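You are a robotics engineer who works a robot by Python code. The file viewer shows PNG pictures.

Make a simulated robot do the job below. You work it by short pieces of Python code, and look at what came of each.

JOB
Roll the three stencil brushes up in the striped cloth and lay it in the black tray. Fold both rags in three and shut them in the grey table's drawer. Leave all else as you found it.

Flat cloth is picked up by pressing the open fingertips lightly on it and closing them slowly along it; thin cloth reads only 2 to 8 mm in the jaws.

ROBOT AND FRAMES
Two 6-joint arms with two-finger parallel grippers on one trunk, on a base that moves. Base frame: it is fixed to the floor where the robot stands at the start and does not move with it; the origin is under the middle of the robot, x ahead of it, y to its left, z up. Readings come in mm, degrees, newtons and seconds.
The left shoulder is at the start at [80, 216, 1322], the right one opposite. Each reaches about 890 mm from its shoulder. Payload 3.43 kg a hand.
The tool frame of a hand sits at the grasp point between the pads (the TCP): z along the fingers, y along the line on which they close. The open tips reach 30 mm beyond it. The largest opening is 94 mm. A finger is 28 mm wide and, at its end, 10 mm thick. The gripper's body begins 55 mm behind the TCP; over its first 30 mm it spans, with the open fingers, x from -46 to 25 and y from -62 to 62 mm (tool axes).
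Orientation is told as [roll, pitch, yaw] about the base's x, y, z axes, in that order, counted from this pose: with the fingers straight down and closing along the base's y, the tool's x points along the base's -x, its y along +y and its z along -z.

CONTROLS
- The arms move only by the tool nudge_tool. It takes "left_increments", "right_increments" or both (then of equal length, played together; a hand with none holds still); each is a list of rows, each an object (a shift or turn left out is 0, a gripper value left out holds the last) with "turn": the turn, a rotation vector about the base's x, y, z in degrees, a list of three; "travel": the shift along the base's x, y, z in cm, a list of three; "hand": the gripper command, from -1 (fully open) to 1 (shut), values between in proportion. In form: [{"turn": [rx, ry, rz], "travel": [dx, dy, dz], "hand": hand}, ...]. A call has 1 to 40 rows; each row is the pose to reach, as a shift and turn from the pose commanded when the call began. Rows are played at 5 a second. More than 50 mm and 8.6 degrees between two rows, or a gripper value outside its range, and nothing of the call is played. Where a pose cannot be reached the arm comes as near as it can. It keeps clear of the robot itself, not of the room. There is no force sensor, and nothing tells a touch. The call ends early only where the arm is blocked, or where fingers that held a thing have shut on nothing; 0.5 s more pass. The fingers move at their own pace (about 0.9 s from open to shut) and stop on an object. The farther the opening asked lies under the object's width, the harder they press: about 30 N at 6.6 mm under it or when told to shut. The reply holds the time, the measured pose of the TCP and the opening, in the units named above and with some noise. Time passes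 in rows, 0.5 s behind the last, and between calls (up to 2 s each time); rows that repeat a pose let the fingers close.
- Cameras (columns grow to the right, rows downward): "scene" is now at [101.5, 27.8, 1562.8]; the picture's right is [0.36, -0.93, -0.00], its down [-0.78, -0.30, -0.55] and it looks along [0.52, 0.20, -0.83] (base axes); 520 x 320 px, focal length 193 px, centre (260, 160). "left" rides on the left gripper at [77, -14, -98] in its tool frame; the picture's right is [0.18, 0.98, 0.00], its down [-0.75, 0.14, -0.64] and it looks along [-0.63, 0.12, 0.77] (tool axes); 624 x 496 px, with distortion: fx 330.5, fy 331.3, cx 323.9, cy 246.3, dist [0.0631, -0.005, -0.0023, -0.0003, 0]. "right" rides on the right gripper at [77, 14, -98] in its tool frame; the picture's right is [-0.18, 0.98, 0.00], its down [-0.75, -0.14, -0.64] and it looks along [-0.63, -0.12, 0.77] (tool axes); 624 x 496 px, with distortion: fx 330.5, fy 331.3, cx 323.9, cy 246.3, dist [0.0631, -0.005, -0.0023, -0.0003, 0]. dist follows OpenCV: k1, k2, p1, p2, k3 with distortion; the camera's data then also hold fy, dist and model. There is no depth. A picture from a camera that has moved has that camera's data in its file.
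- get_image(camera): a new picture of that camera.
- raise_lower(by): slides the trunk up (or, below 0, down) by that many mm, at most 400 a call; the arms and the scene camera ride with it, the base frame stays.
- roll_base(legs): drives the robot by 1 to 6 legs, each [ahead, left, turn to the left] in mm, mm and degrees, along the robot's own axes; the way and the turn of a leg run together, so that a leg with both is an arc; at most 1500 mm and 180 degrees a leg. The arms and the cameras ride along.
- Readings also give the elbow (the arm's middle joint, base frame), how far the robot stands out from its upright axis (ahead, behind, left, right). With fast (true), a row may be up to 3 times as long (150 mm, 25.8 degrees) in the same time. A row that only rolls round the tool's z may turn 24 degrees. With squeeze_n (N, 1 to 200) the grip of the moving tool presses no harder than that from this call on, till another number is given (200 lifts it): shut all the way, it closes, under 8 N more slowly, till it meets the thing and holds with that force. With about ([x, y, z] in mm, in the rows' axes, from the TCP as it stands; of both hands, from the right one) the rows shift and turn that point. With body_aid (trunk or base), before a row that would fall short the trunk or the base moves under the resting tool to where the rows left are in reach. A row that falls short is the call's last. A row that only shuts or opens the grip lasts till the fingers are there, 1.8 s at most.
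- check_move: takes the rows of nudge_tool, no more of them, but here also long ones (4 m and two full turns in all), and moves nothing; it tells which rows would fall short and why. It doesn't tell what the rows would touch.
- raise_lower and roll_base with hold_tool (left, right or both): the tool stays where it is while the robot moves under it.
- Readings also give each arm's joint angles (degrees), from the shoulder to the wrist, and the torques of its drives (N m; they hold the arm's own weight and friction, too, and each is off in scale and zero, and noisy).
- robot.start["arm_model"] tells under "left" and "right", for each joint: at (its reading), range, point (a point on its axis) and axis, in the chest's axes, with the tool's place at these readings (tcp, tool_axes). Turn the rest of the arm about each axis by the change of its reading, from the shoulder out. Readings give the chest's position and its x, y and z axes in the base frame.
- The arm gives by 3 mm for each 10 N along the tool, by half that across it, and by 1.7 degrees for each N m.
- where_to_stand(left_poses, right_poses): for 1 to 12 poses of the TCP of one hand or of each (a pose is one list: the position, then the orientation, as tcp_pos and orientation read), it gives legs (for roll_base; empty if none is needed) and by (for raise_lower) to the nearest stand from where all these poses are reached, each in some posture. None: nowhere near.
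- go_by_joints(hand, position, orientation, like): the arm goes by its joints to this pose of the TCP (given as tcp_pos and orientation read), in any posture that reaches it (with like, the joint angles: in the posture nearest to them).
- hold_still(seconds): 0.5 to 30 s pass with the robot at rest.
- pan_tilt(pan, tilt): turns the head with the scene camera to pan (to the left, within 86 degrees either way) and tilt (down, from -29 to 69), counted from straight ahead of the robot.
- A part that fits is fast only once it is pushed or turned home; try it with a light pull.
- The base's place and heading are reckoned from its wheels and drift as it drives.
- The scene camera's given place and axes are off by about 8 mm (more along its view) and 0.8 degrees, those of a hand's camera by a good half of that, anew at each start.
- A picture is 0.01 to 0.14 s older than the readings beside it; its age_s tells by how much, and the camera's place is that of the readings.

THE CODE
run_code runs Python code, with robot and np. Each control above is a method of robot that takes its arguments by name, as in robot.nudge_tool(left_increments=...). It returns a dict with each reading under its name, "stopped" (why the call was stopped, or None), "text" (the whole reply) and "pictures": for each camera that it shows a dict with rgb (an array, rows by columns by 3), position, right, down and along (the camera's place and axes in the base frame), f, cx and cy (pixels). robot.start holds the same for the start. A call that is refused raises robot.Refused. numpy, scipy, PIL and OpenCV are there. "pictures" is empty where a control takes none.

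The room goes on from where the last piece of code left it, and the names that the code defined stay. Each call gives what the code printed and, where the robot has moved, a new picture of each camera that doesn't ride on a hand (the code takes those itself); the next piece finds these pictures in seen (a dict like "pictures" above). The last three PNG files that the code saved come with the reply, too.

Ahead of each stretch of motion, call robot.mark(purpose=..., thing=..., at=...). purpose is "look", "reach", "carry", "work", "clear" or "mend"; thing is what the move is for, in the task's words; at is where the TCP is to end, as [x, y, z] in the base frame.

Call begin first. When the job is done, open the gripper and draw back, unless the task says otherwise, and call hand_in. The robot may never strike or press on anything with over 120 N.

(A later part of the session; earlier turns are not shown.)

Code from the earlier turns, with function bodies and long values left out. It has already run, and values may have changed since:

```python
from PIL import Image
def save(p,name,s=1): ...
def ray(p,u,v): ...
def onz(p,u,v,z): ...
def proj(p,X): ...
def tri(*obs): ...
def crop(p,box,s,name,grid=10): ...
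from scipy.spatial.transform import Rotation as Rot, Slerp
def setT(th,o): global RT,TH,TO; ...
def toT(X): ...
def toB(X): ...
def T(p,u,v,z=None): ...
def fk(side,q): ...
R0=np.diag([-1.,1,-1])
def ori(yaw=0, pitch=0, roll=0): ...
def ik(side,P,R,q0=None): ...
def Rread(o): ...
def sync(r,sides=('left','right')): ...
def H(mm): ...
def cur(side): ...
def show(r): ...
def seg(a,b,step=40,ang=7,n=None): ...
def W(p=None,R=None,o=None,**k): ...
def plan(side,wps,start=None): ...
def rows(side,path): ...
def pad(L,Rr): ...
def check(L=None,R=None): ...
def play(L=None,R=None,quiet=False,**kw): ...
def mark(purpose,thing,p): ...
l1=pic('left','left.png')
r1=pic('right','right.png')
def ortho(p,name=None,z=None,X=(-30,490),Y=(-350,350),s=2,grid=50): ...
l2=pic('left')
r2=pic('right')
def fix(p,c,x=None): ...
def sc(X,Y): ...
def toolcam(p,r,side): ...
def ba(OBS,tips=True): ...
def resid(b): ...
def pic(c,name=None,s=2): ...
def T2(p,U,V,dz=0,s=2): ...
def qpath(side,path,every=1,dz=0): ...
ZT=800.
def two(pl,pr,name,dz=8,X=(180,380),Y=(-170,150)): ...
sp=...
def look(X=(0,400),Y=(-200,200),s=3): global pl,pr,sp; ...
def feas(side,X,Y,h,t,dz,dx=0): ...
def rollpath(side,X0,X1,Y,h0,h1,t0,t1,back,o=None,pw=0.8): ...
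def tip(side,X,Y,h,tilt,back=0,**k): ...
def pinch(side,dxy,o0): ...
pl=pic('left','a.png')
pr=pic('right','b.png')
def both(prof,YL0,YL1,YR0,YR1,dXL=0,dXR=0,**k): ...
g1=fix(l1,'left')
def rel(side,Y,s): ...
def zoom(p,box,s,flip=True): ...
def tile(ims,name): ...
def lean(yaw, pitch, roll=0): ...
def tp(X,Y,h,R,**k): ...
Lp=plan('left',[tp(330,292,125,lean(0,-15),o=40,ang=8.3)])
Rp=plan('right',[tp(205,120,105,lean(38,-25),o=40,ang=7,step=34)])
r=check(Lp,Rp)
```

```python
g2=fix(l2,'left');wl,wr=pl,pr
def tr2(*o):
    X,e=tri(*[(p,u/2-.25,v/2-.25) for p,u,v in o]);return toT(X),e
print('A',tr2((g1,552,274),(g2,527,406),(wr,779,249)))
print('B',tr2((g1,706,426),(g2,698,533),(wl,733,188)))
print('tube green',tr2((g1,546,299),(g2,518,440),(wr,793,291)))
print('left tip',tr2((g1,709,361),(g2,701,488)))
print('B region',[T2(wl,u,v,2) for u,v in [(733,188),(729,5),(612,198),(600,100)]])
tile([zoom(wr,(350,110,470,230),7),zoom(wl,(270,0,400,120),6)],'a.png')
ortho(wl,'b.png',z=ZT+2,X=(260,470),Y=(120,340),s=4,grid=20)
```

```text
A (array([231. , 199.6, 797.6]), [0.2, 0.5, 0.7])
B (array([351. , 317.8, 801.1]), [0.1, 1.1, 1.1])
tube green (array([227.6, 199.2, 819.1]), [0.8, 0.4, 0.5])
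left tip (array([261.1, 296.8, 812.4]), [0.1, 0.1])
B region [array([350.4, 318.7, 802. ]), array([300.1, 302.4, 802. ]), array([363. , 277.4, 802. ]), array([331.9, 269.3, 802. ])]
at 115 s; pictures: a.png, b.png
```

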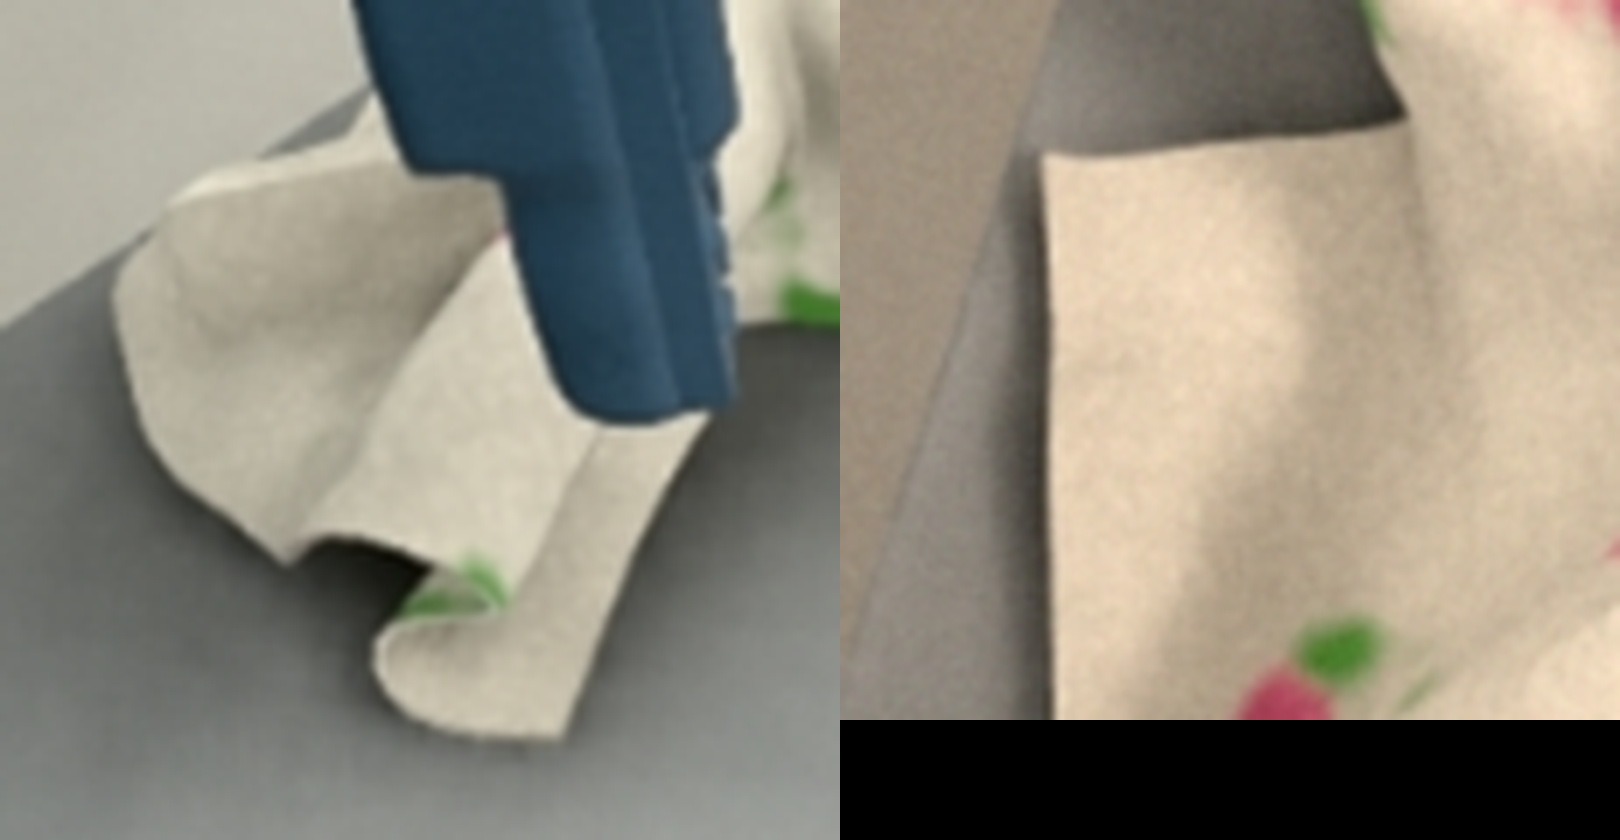

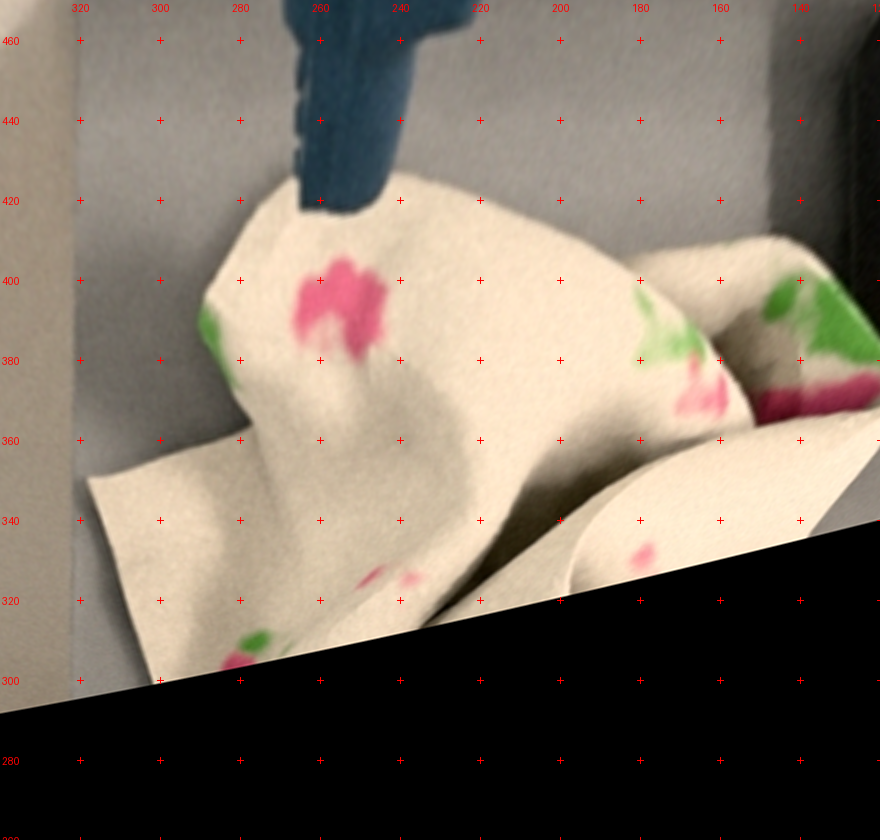

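```python
RB=lean(-72,0)
Lp=plan('left',[tp(336,298,45,RB,o=30,ang=8.3),tp(338.5,297.5,6,RB,n=2),tp(338.5,297.5,-1,RB,n=1)])
qpath('left',Lp,4)
r=check(Lp,None)
if 'every row' in r['text']:
    mark('reach','white rag',Lp[-1][0]);play(Lp,None);pl=pic('left','a.png')
```

```text
0 [323.8 292.7 945.2] [6, 44, 0, 73, 3, -103, -14] 0.0
4 [329.9 295.3 910.1] [7, 48, 0, 59, 3, -100, -46] 0.0
8 [336. 298. 875.] [6, 55, 0, 38, 0, -94, -78] 0.0
11 [338.5 297.5 829. ] [6, 62, 0, 16, 0, -78, -78] 0.0
every row is in reach
l [337.6 297.9 832. ] rpy [  0.2   0.  -72.3] open 30.0 q [6, 60, 0, 21, 0, -81, -78]
r [193.8 112.6 931.3] rpy [  0.  -24.9  38.1] open 38.3 q [-32, 29, 0, 94, 3, -98, -5]
t 118.0 chest [-378.    12.5 1273. ] stopped None
at 118 s; pictures: scene, a.png
```

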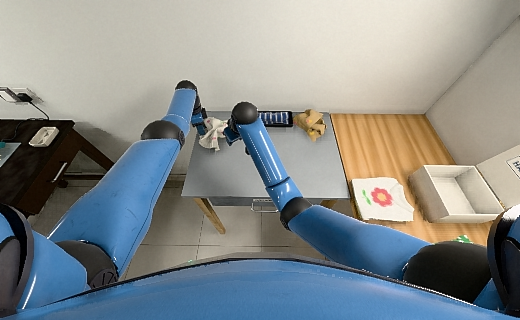

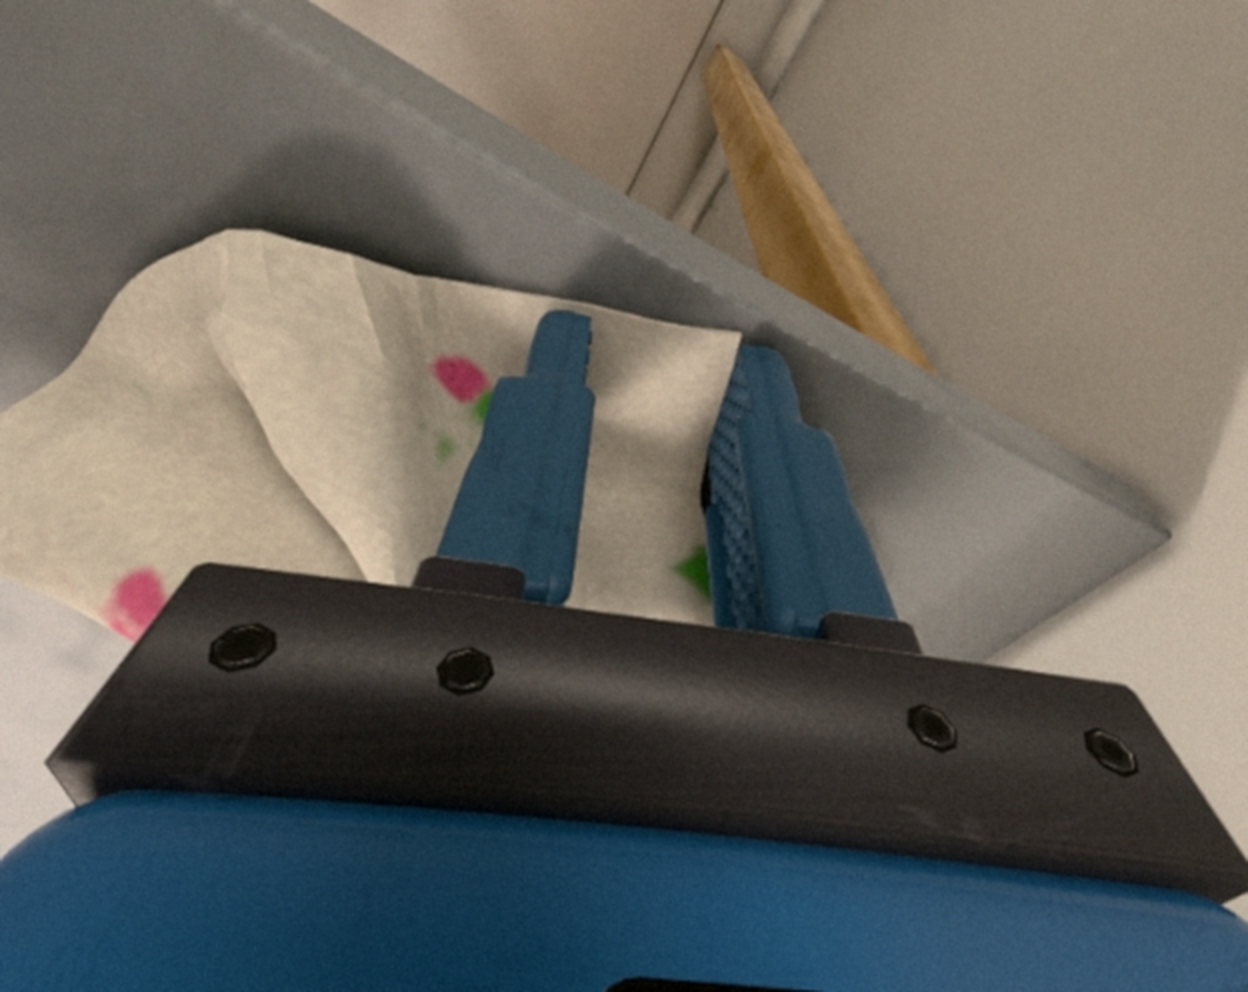

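```python
mark('work','white rag',[333,296,829])
r=play(pinch('left',(-6,-2),30),None,squeeze_n=25)
pl=pic('left','a.png')
```

```text
l [332.8 295.7 832.1] rpy [  0.3   0.1 -72. ] open 0.0 q [6, 56, 0, 29, 0, -85, -78]
r [194.1 112.4 931.1] rpy [  0.  -24.9  38.1] open 38.3 q [-32, 29, 0, 94, 3, -98, -5]
t 120.4 chest [-377.6   12.4 1272.9] stopped None
at 120 s; pictures: scene, a.png
```

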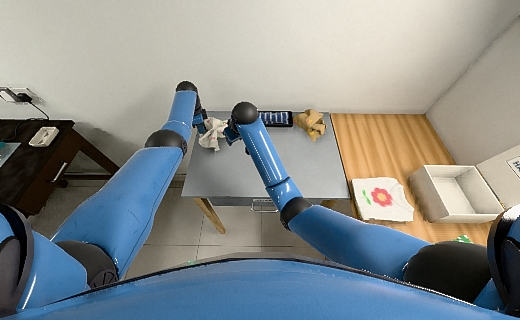

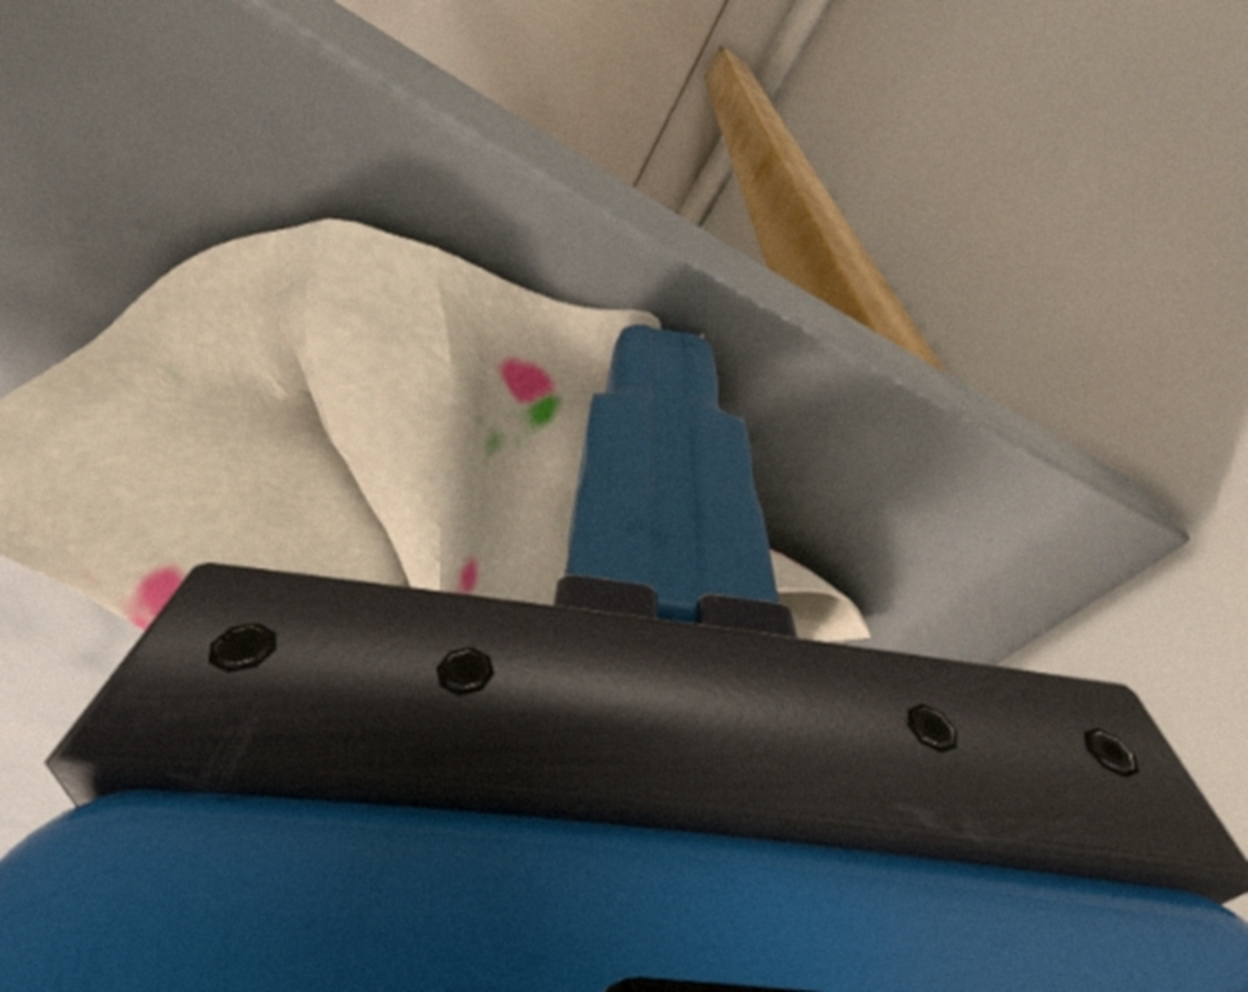

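```python
mark('mend','white rag',[326,292,850])
r=play(plan('left',[tp(332,295,14,RB,o=0,n=1),tp(327,293,20,RB,o=44,n=1),W(n=1)]),None)
pl=pic('left','a.png');ortho(pl,'b.png',z=ZT+2,X=(240,400),Y=(200,340),s=5,grid=20)
```

```text
l [326.4 293.1 849.2] rpy [  0.2   0.1 -72.1] open 43.5 q [6, 52, 0, 41, 0, -92, -78]
r [195.  112.8 930.7] rpy [ -0.  -24.8  38.1] open 38.3 q [-32, 29, 0, 94, 3, -98, -5]
t 121.5 chest [-376.4   12.9 1272.8] stopped None
at 121 s; pictures: scene, a.png, b.png
```

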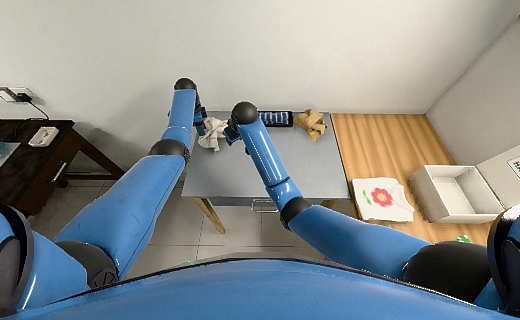

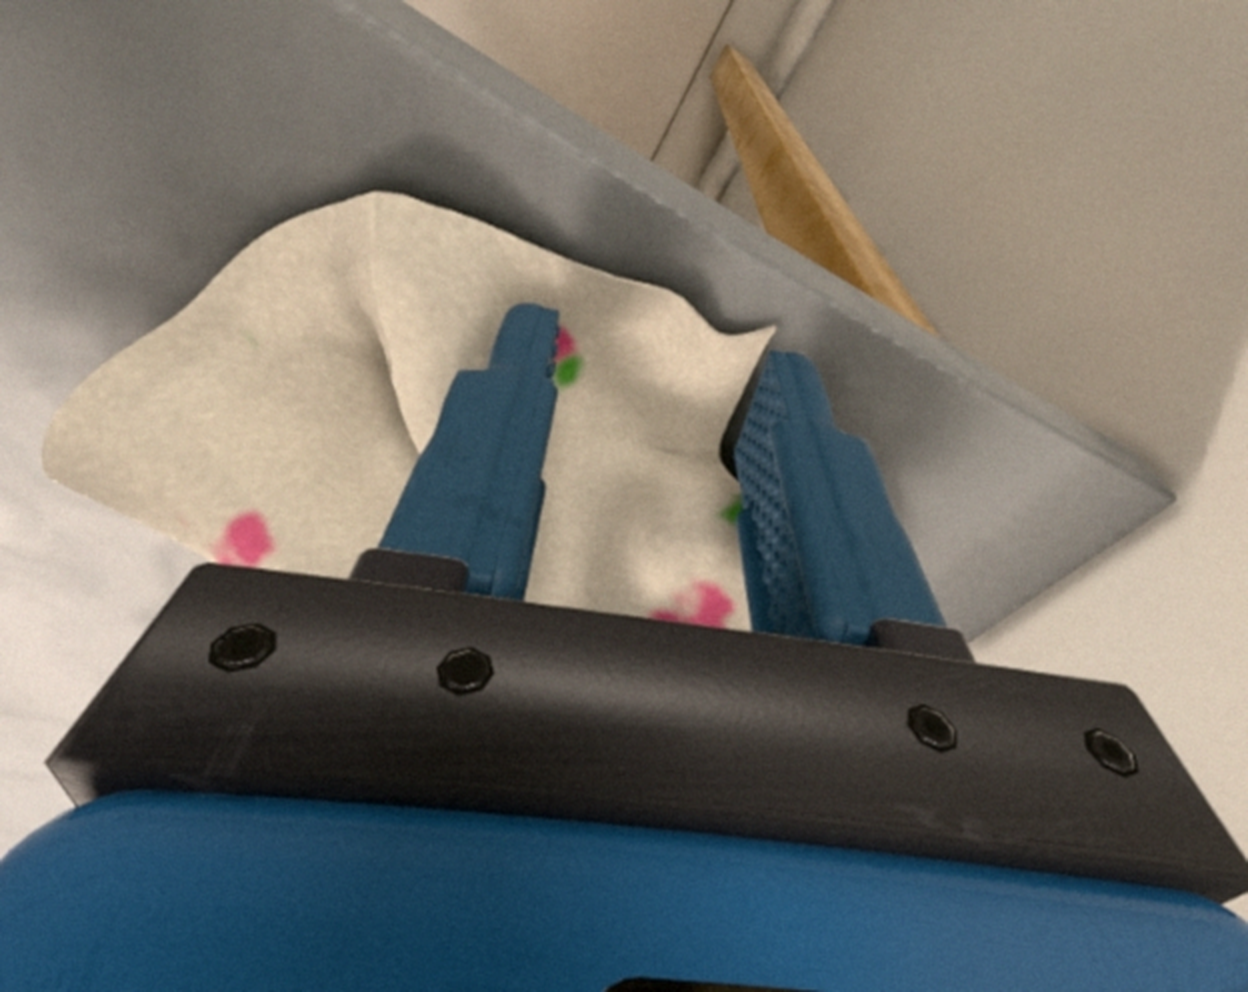

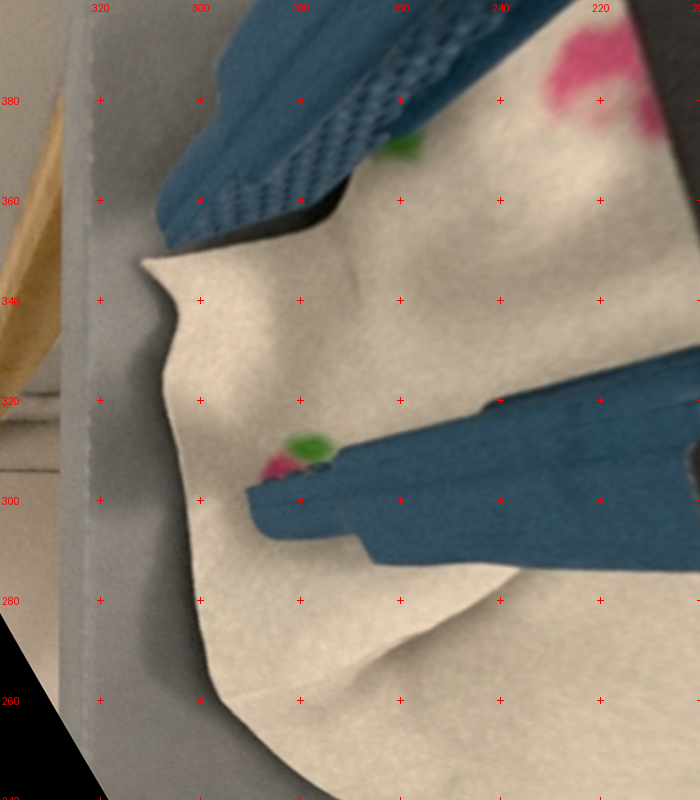

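```python
RB=lean(-78,0)
mark('mend','white rag',[323,292,829])
r=play(plan('left',[tp(323,291.5,7,RB,o=44,n=1),tp(323,291.5,-2,RB,n=2)]),None)
pl0=pic('left','b.png')
r=play(pinch('left',(0,0),44),None,squeeze_n=20)
pl=pic('left','a.png')
```

```text
l [322.3 291.5 832. ] rpy [  0.3   0.2 -78.3] open 43.5 q [5, 52, 0, 38, 0, -89, -84]
r [193.3 112.3 931.7] rpy [  0.  -24.9  38.1] open 38.3 q [-32, 29, 0, 94, 3, -98, -5]
t 122.3 chest [-378.6   12.1 1273. ] stopped None
l [323.3 291.1 832. ] rpy [  0.5   0.1 -78.3] open 2.7 q [5, 52, 0, 38, 0, -89, -84]
r [193.8 112.4 931.3] rpy [  0.  -24.9  38.1] open 38.3 q [-32, 29, 0, 94, 3, -98, -5]
t 126.2 chest [-377.9   12.3 1272.9] stopped None
at 126 s; pictures: scene, b.png, a.png
```

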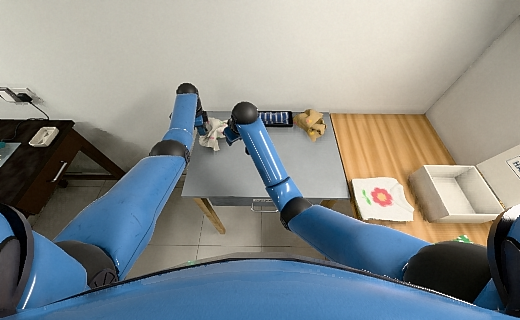

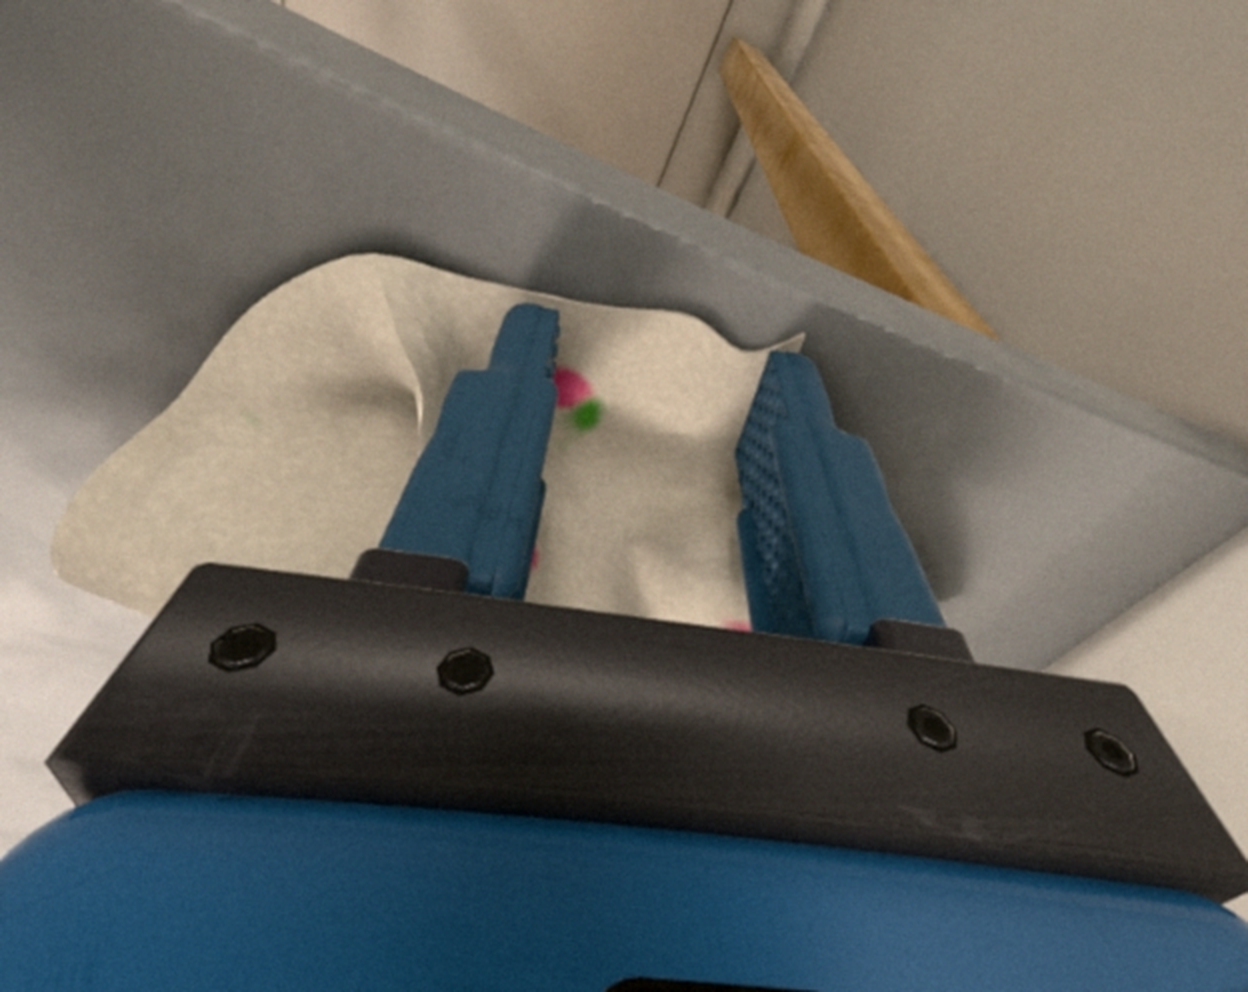

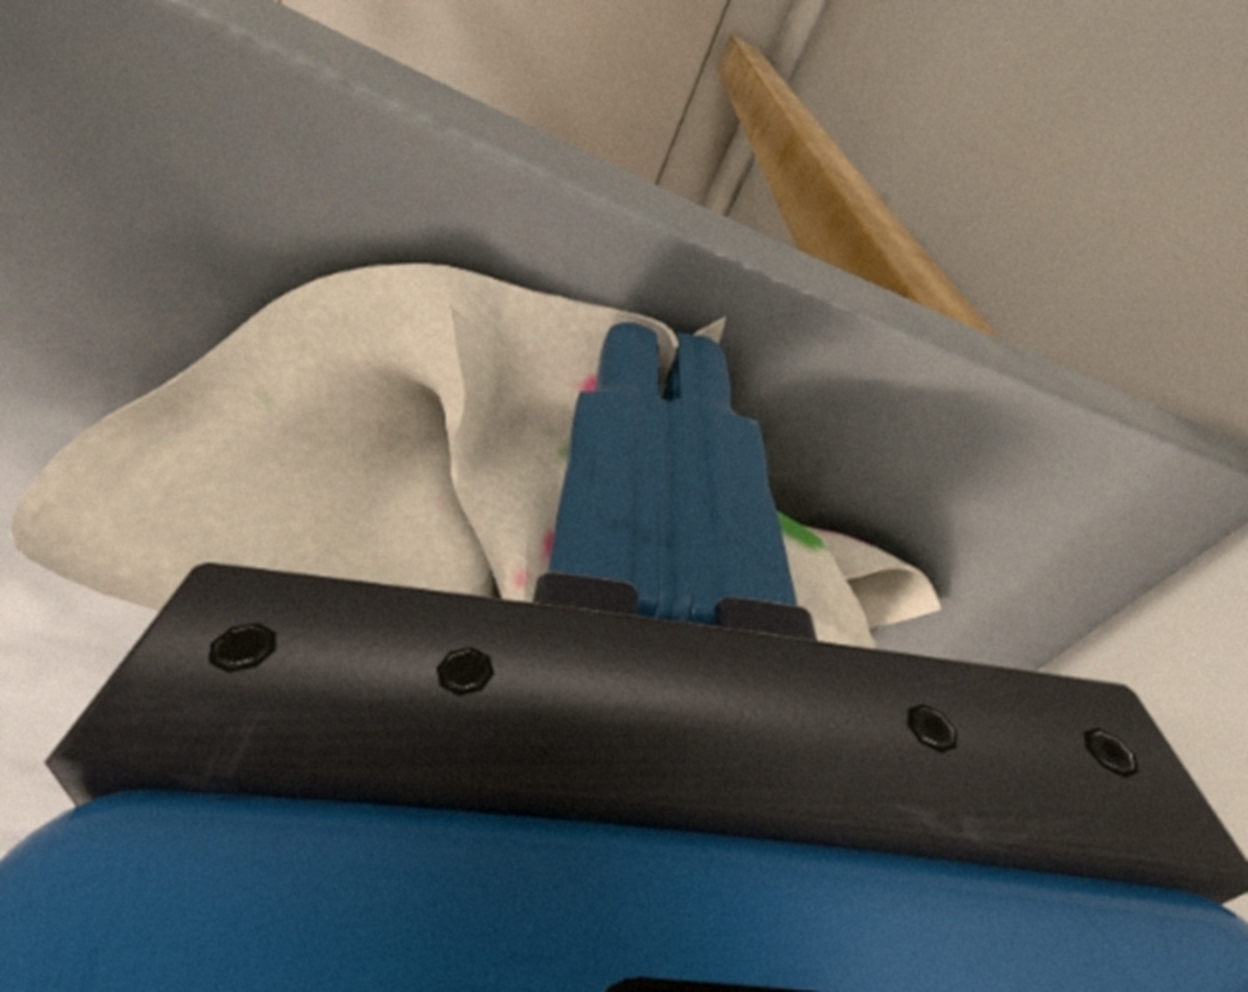

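```python
Lp=plan('left',[tp(320,298,25,lean(-70,0),n=1),tp(290,385,90,lean(-18,-6),ang=7.5)])
r=check(Lp,None)
if 'every row' in r['text']:
    mark('work','white rag',Lp[-1][0]);play(Lp,None);look(X=(100,480),Y=(0,400))
```

```text
every row is in reach
l [286.1 385.9 919.4] rpy [  0.   -5.9 -18.4] open 2.7 q [16, 44, 0, 68, 4, -107, -33]
r [194.8 112.6 930.7] rpy [ -0.  -24.8  38.1] open 38.3 q [-32, 29, 0, 94, 3, -98, -5]
t 128.4 chest [-376.6   12.7 1272.9] stopped None
at 129 s; pictures: scene, a.png, b.png, c.png
```

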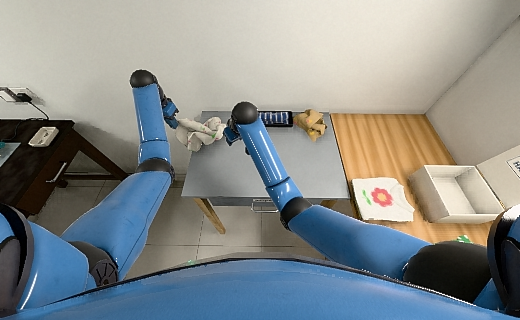

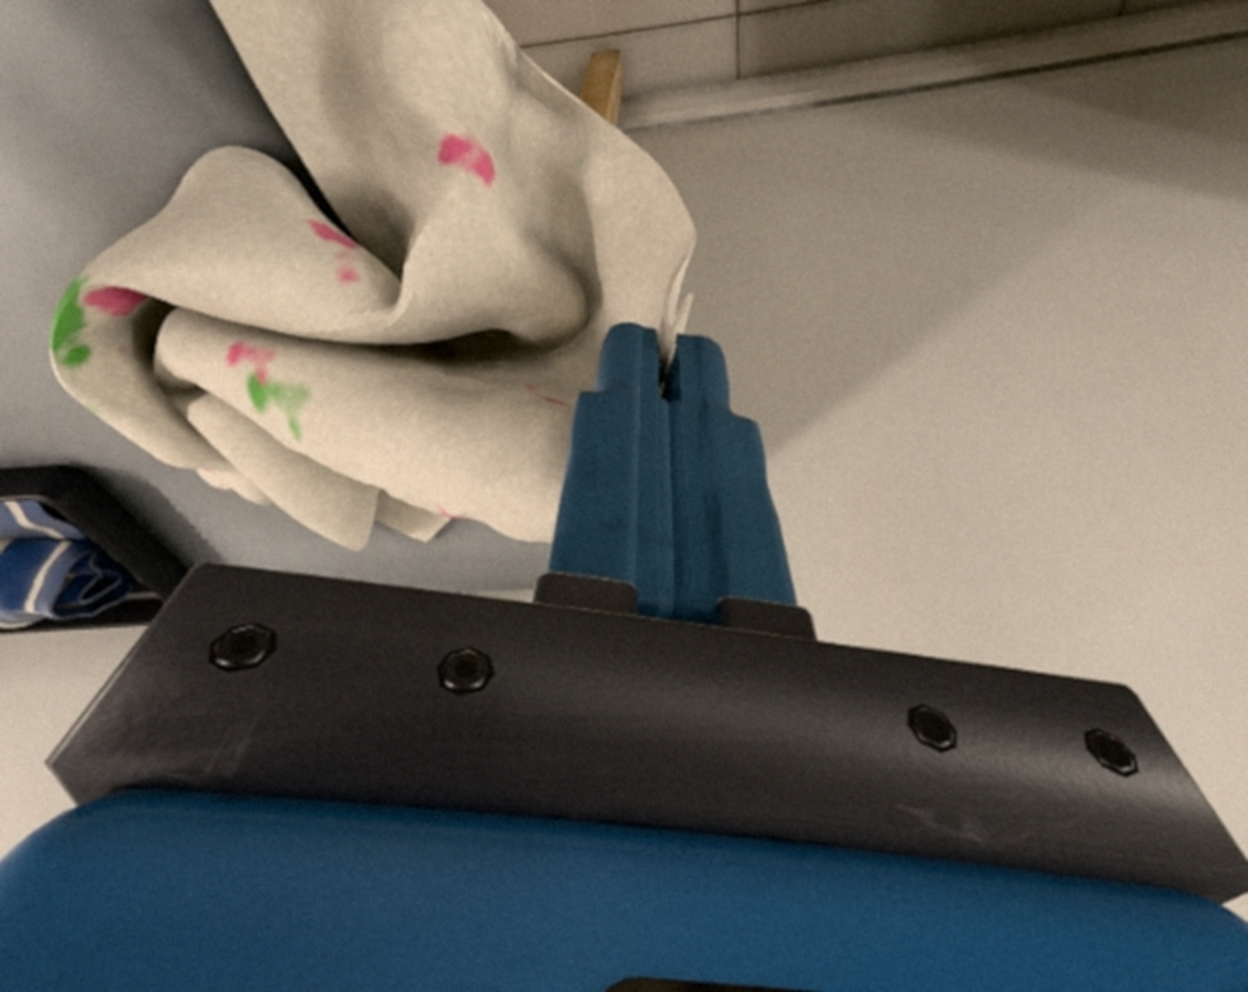

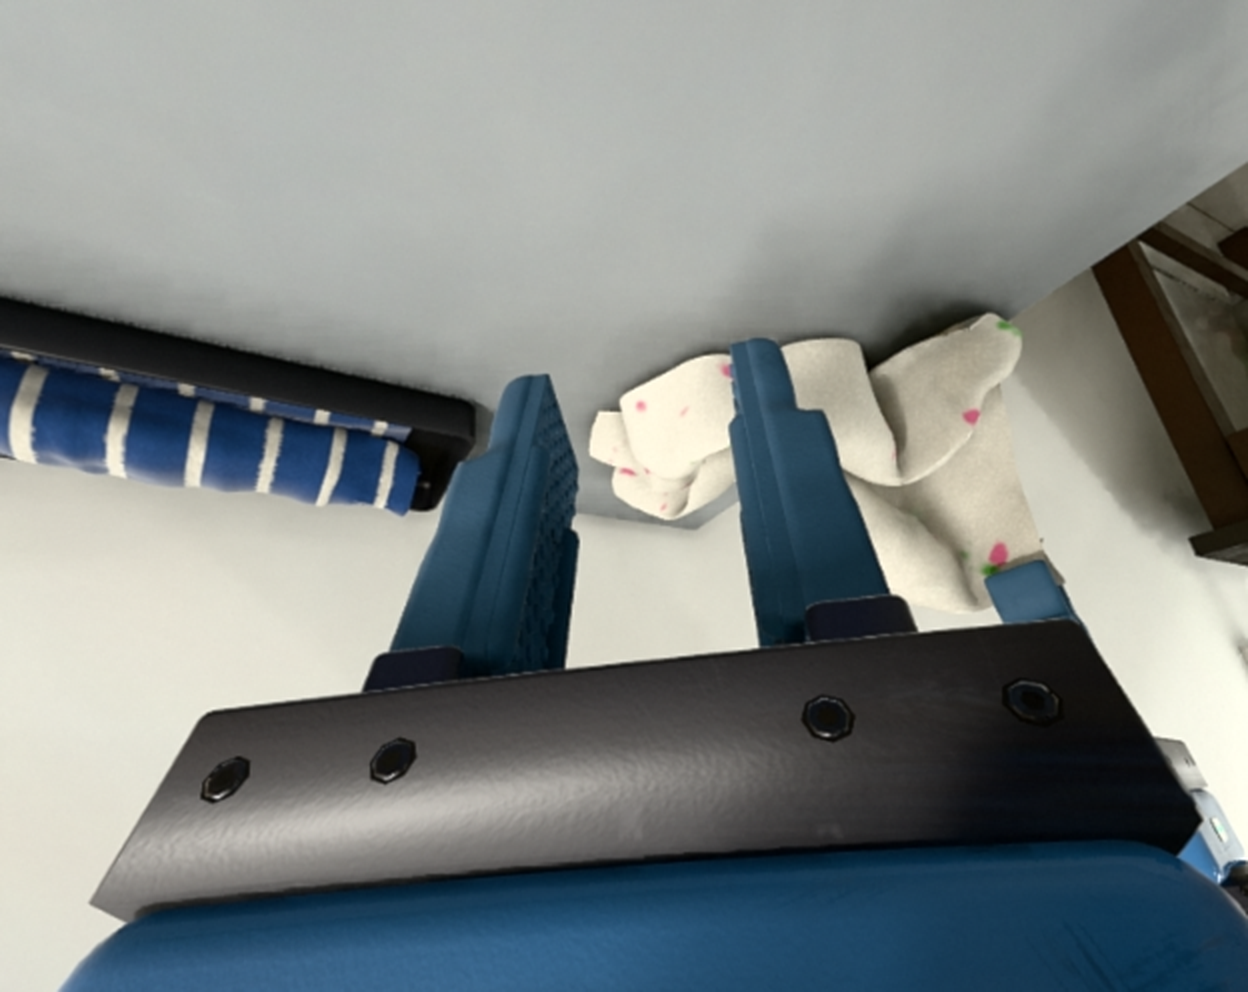

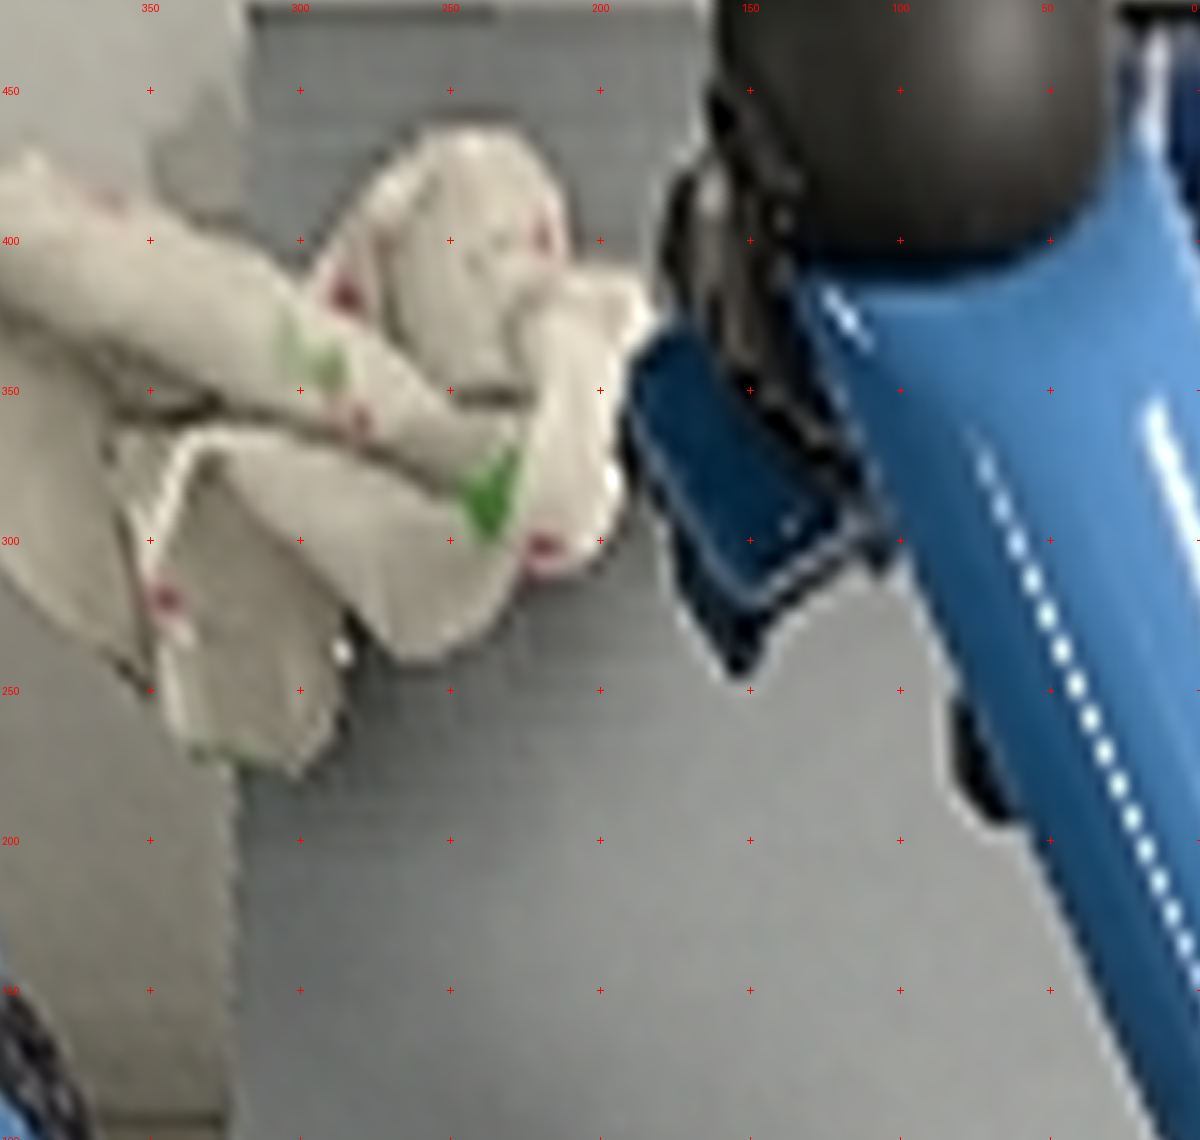

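```python
mark('carry','white rag',[170,150,1190])
r=robot.raise_lower(by=130);sync(r);show(r)
Lp=plan('left',[tp(250,290,310,lean(-18,-25),soft=1),tp(190,150,370,lean(-18,-42))])
Rp=plan('right',[tp(110,-70,200,lean(60,-45),n=len(Lp)-1)])
qpath('left',Lp,3);qpath('right',Rp,3)
r=check(Lp,Rp)
if 'every row' in r['text']:
    play(Lp,Rp);r=robot.hold_still(seconds=1);look();crop(sp,(170,60,330,220),7,'c.png')
```

```text
l [ 286.1  386.  1048.9] rpy [  0.1  -5.9 -18. ] open 2.7 q [16, 44, 0, 68, 3, -107, -33]
r [ 194.8  112.4 1060. ] rpy [ -0.  -24.8  38.1] open 38.3 q [-32, 30, 0, 94, 3, -98, -5]
t 130.8 chest [-376.6   12.7 1401.8] stopped None
0 [ 274.  363. 1071.] [15, 40, 0, 80, 6, -111, -31] 0.0
3 [ 237.7  293.  1135. ] [11, 31, 0, 106, 13, -115, -21] 0.0
6 [ 197.7  211.3 1170.3] [2, 25, 0, 123, 13, -114, -12] 0.0
8 [ 170.9  156.2 1192.3] [-5, 21, 0, 132, 9, -112, -6] 0.0
0 [ 182.9   87.3 1055.2] [-29, 25, 0, 100, 6, -98, -9] 0.0
3 [ 147.1   12.  1040.6] [-18, 11, 0, 114, 18, -95, -24] 0.0
6 [ 111.3  -63.3 1026.1] [-3, 1, 0, 121, 33, -93, -43] 0.0
7 [  99.4  -88.4 1021.2] [2, -1, 0, 121, 39, -94, -50] 0.0
every row is in reach
l [ 171.1  156.3 1192.5] rpy [ -0.1 -41.8 -18.1] open 2.7 q [-6, 21, 0, 132, 9, -112, -6]
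r [  99.4  -87.9 1021.8] rpy [  0.1 -45.3  60.1] open 38.3 q [2, -1, 0, 121, 39, -94, -50]
t 133.8 chest [-376.3   13.3 1401.8] stopped None
at 138 s; pictures: scene, a.png, b.png, c.png
```

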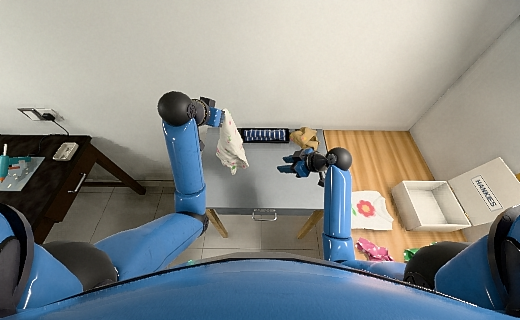

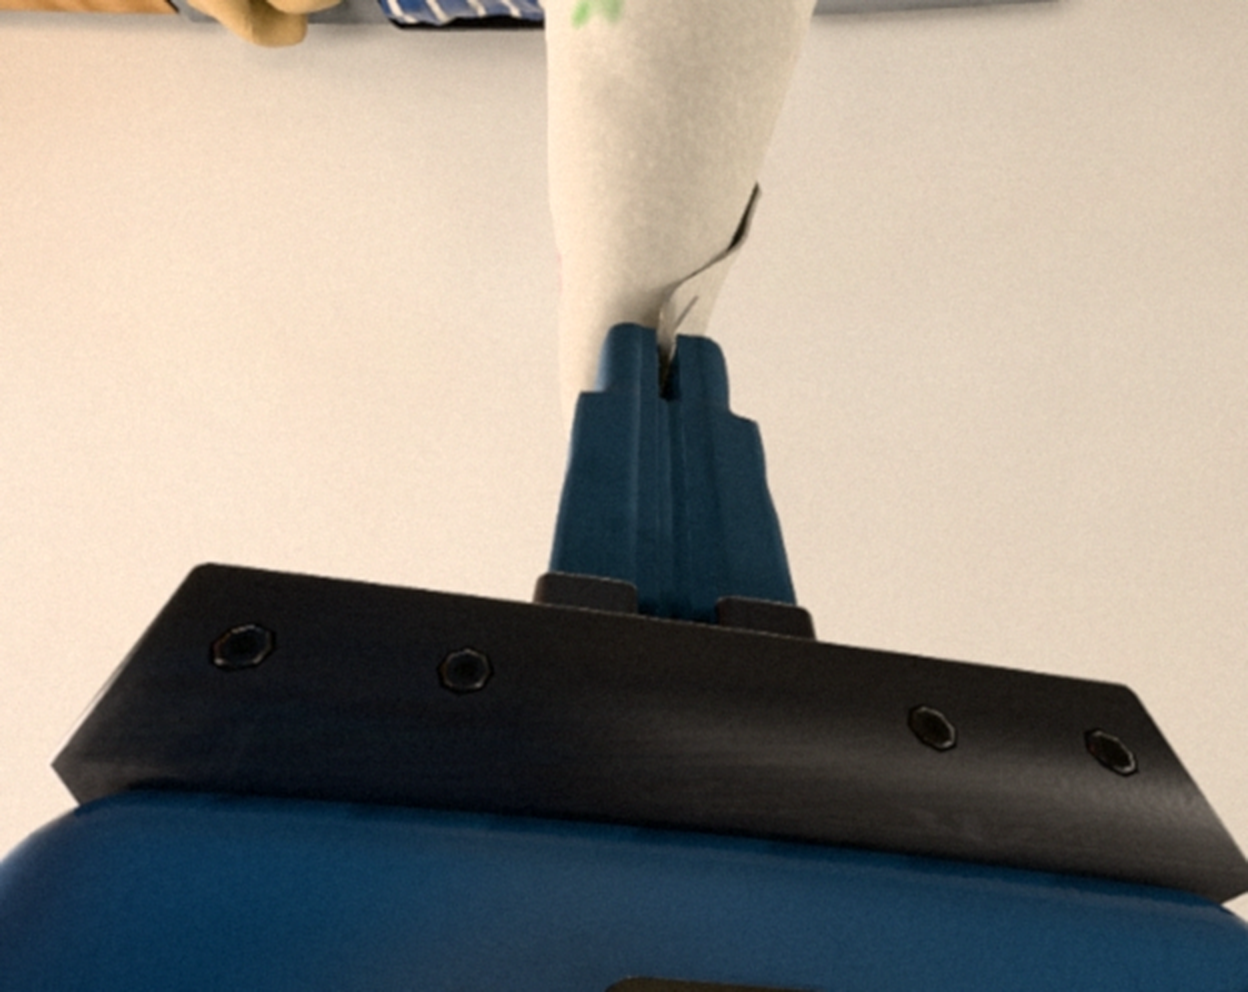

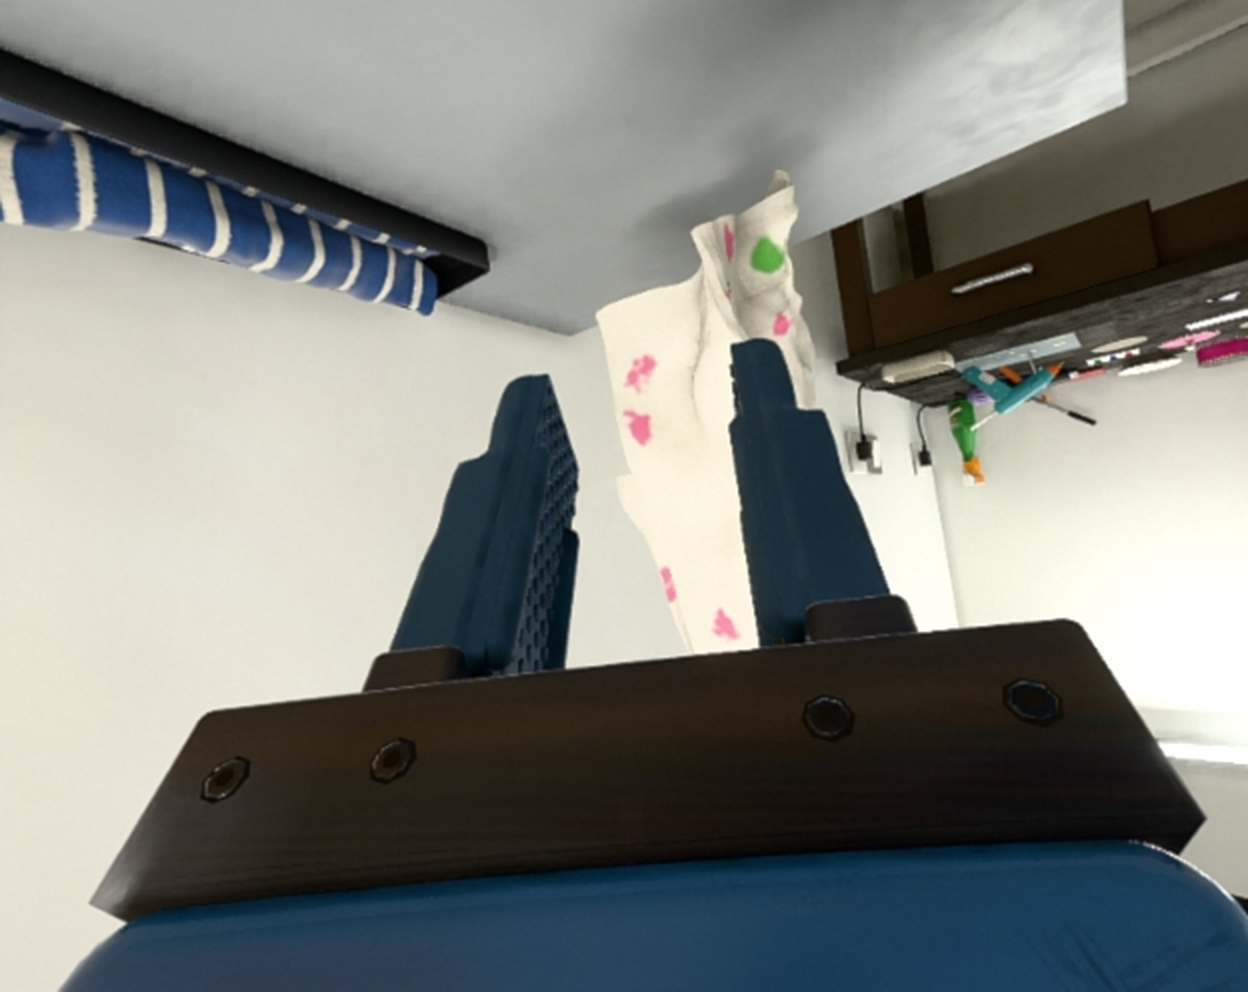

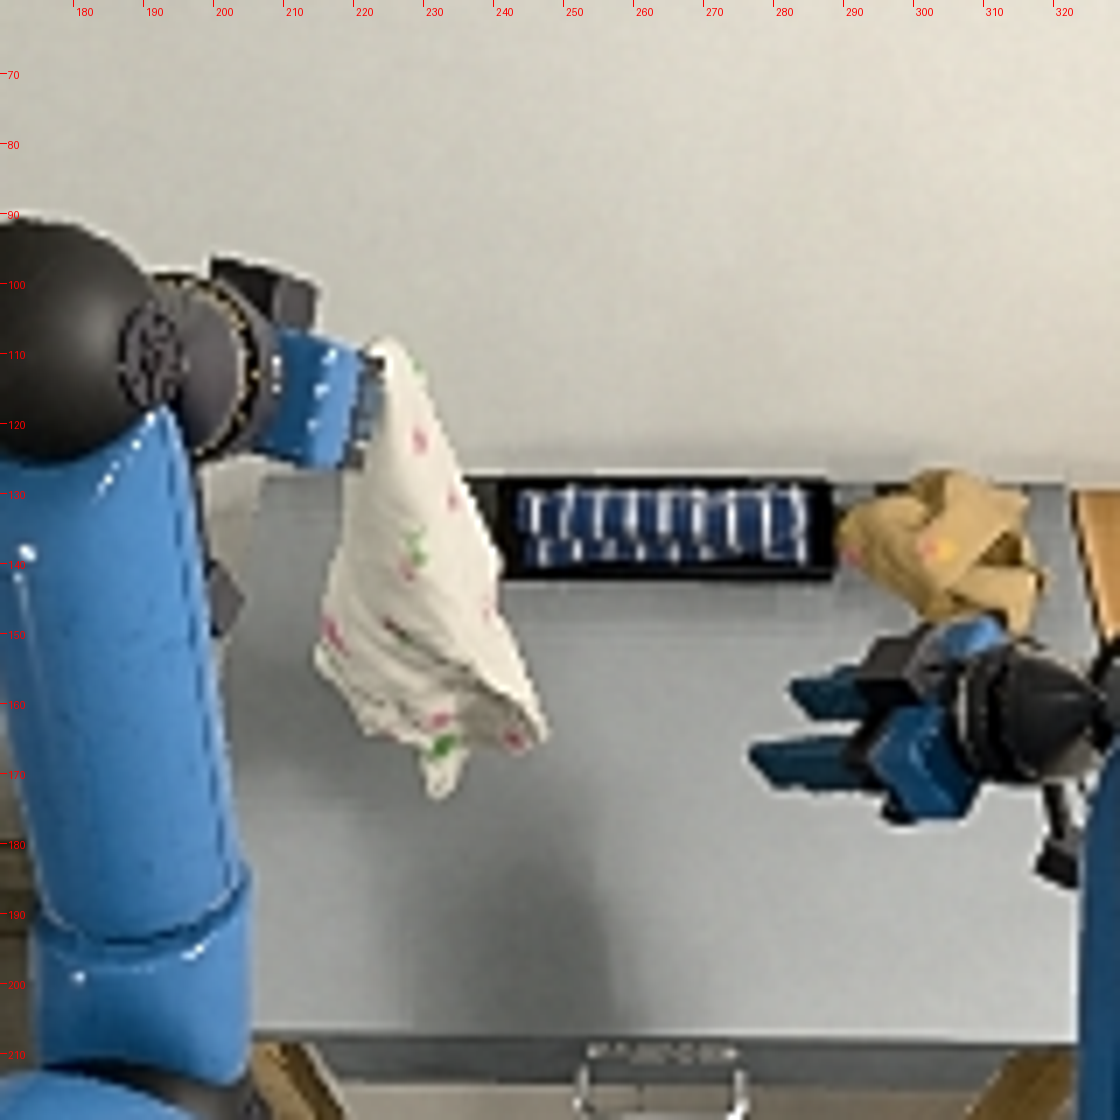

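```python
def trs(pa,a,b):
    X,e=tri((pa,a[0]/2-.25,a[1]/2-.25),(sp,*b));return toT(X),e
print('side corner',trs(pr,(598,314),(247.3,164)),trs(pr,(598,314),(246,165.5)))
print('bottom',trs(pr,(780,172),(232,173.5)))
print('green',trs(pr,(766,254),(232.7,166)),'pink',trs(pr,(781,324),(232.3,162.3)))
print('pink2',trs(pr,(728,243),(243,165)),'pink3',trs(pr,(640,372),(239.7,146)),'pink4',trs(pr,(725,624),(229.5,122.3)))
def enh(im,g=3):
    a=np.array(im).astype(float)/255;return Image.fromarray((255*a**g).astype('u1'))
tile([enh(zoom(pr,(280,70,430,340),4),4),enh(zoom(sp,(205,100,260,180),13,False),2)],'a.png')
```

```text
side corner (array([196.8,  59.9, 905.8]), [25.9, 25.9]) (array([194.8,  63.7, 903.4]), [30.2, 30.2])
bottom (array([157.6, 145.7, 837.9]), [0.3, 0.3])
green (array([170.7, 138.5, 881.8]), [2.2, 2.2]) pink (array([166. , 135.1, 922.5]), [1.9, 1.9])
pink2 (array([169.2,  91. , 891.3]), [3.3, 3.3]) pink3 (array([244.4, 107.6, 932.4]), [4.2, 4.2]) pink4 (array([ 237. ,  137.2, 1085.2]), [12.0, 12.0])
at 138 s; pictures: a.png
```

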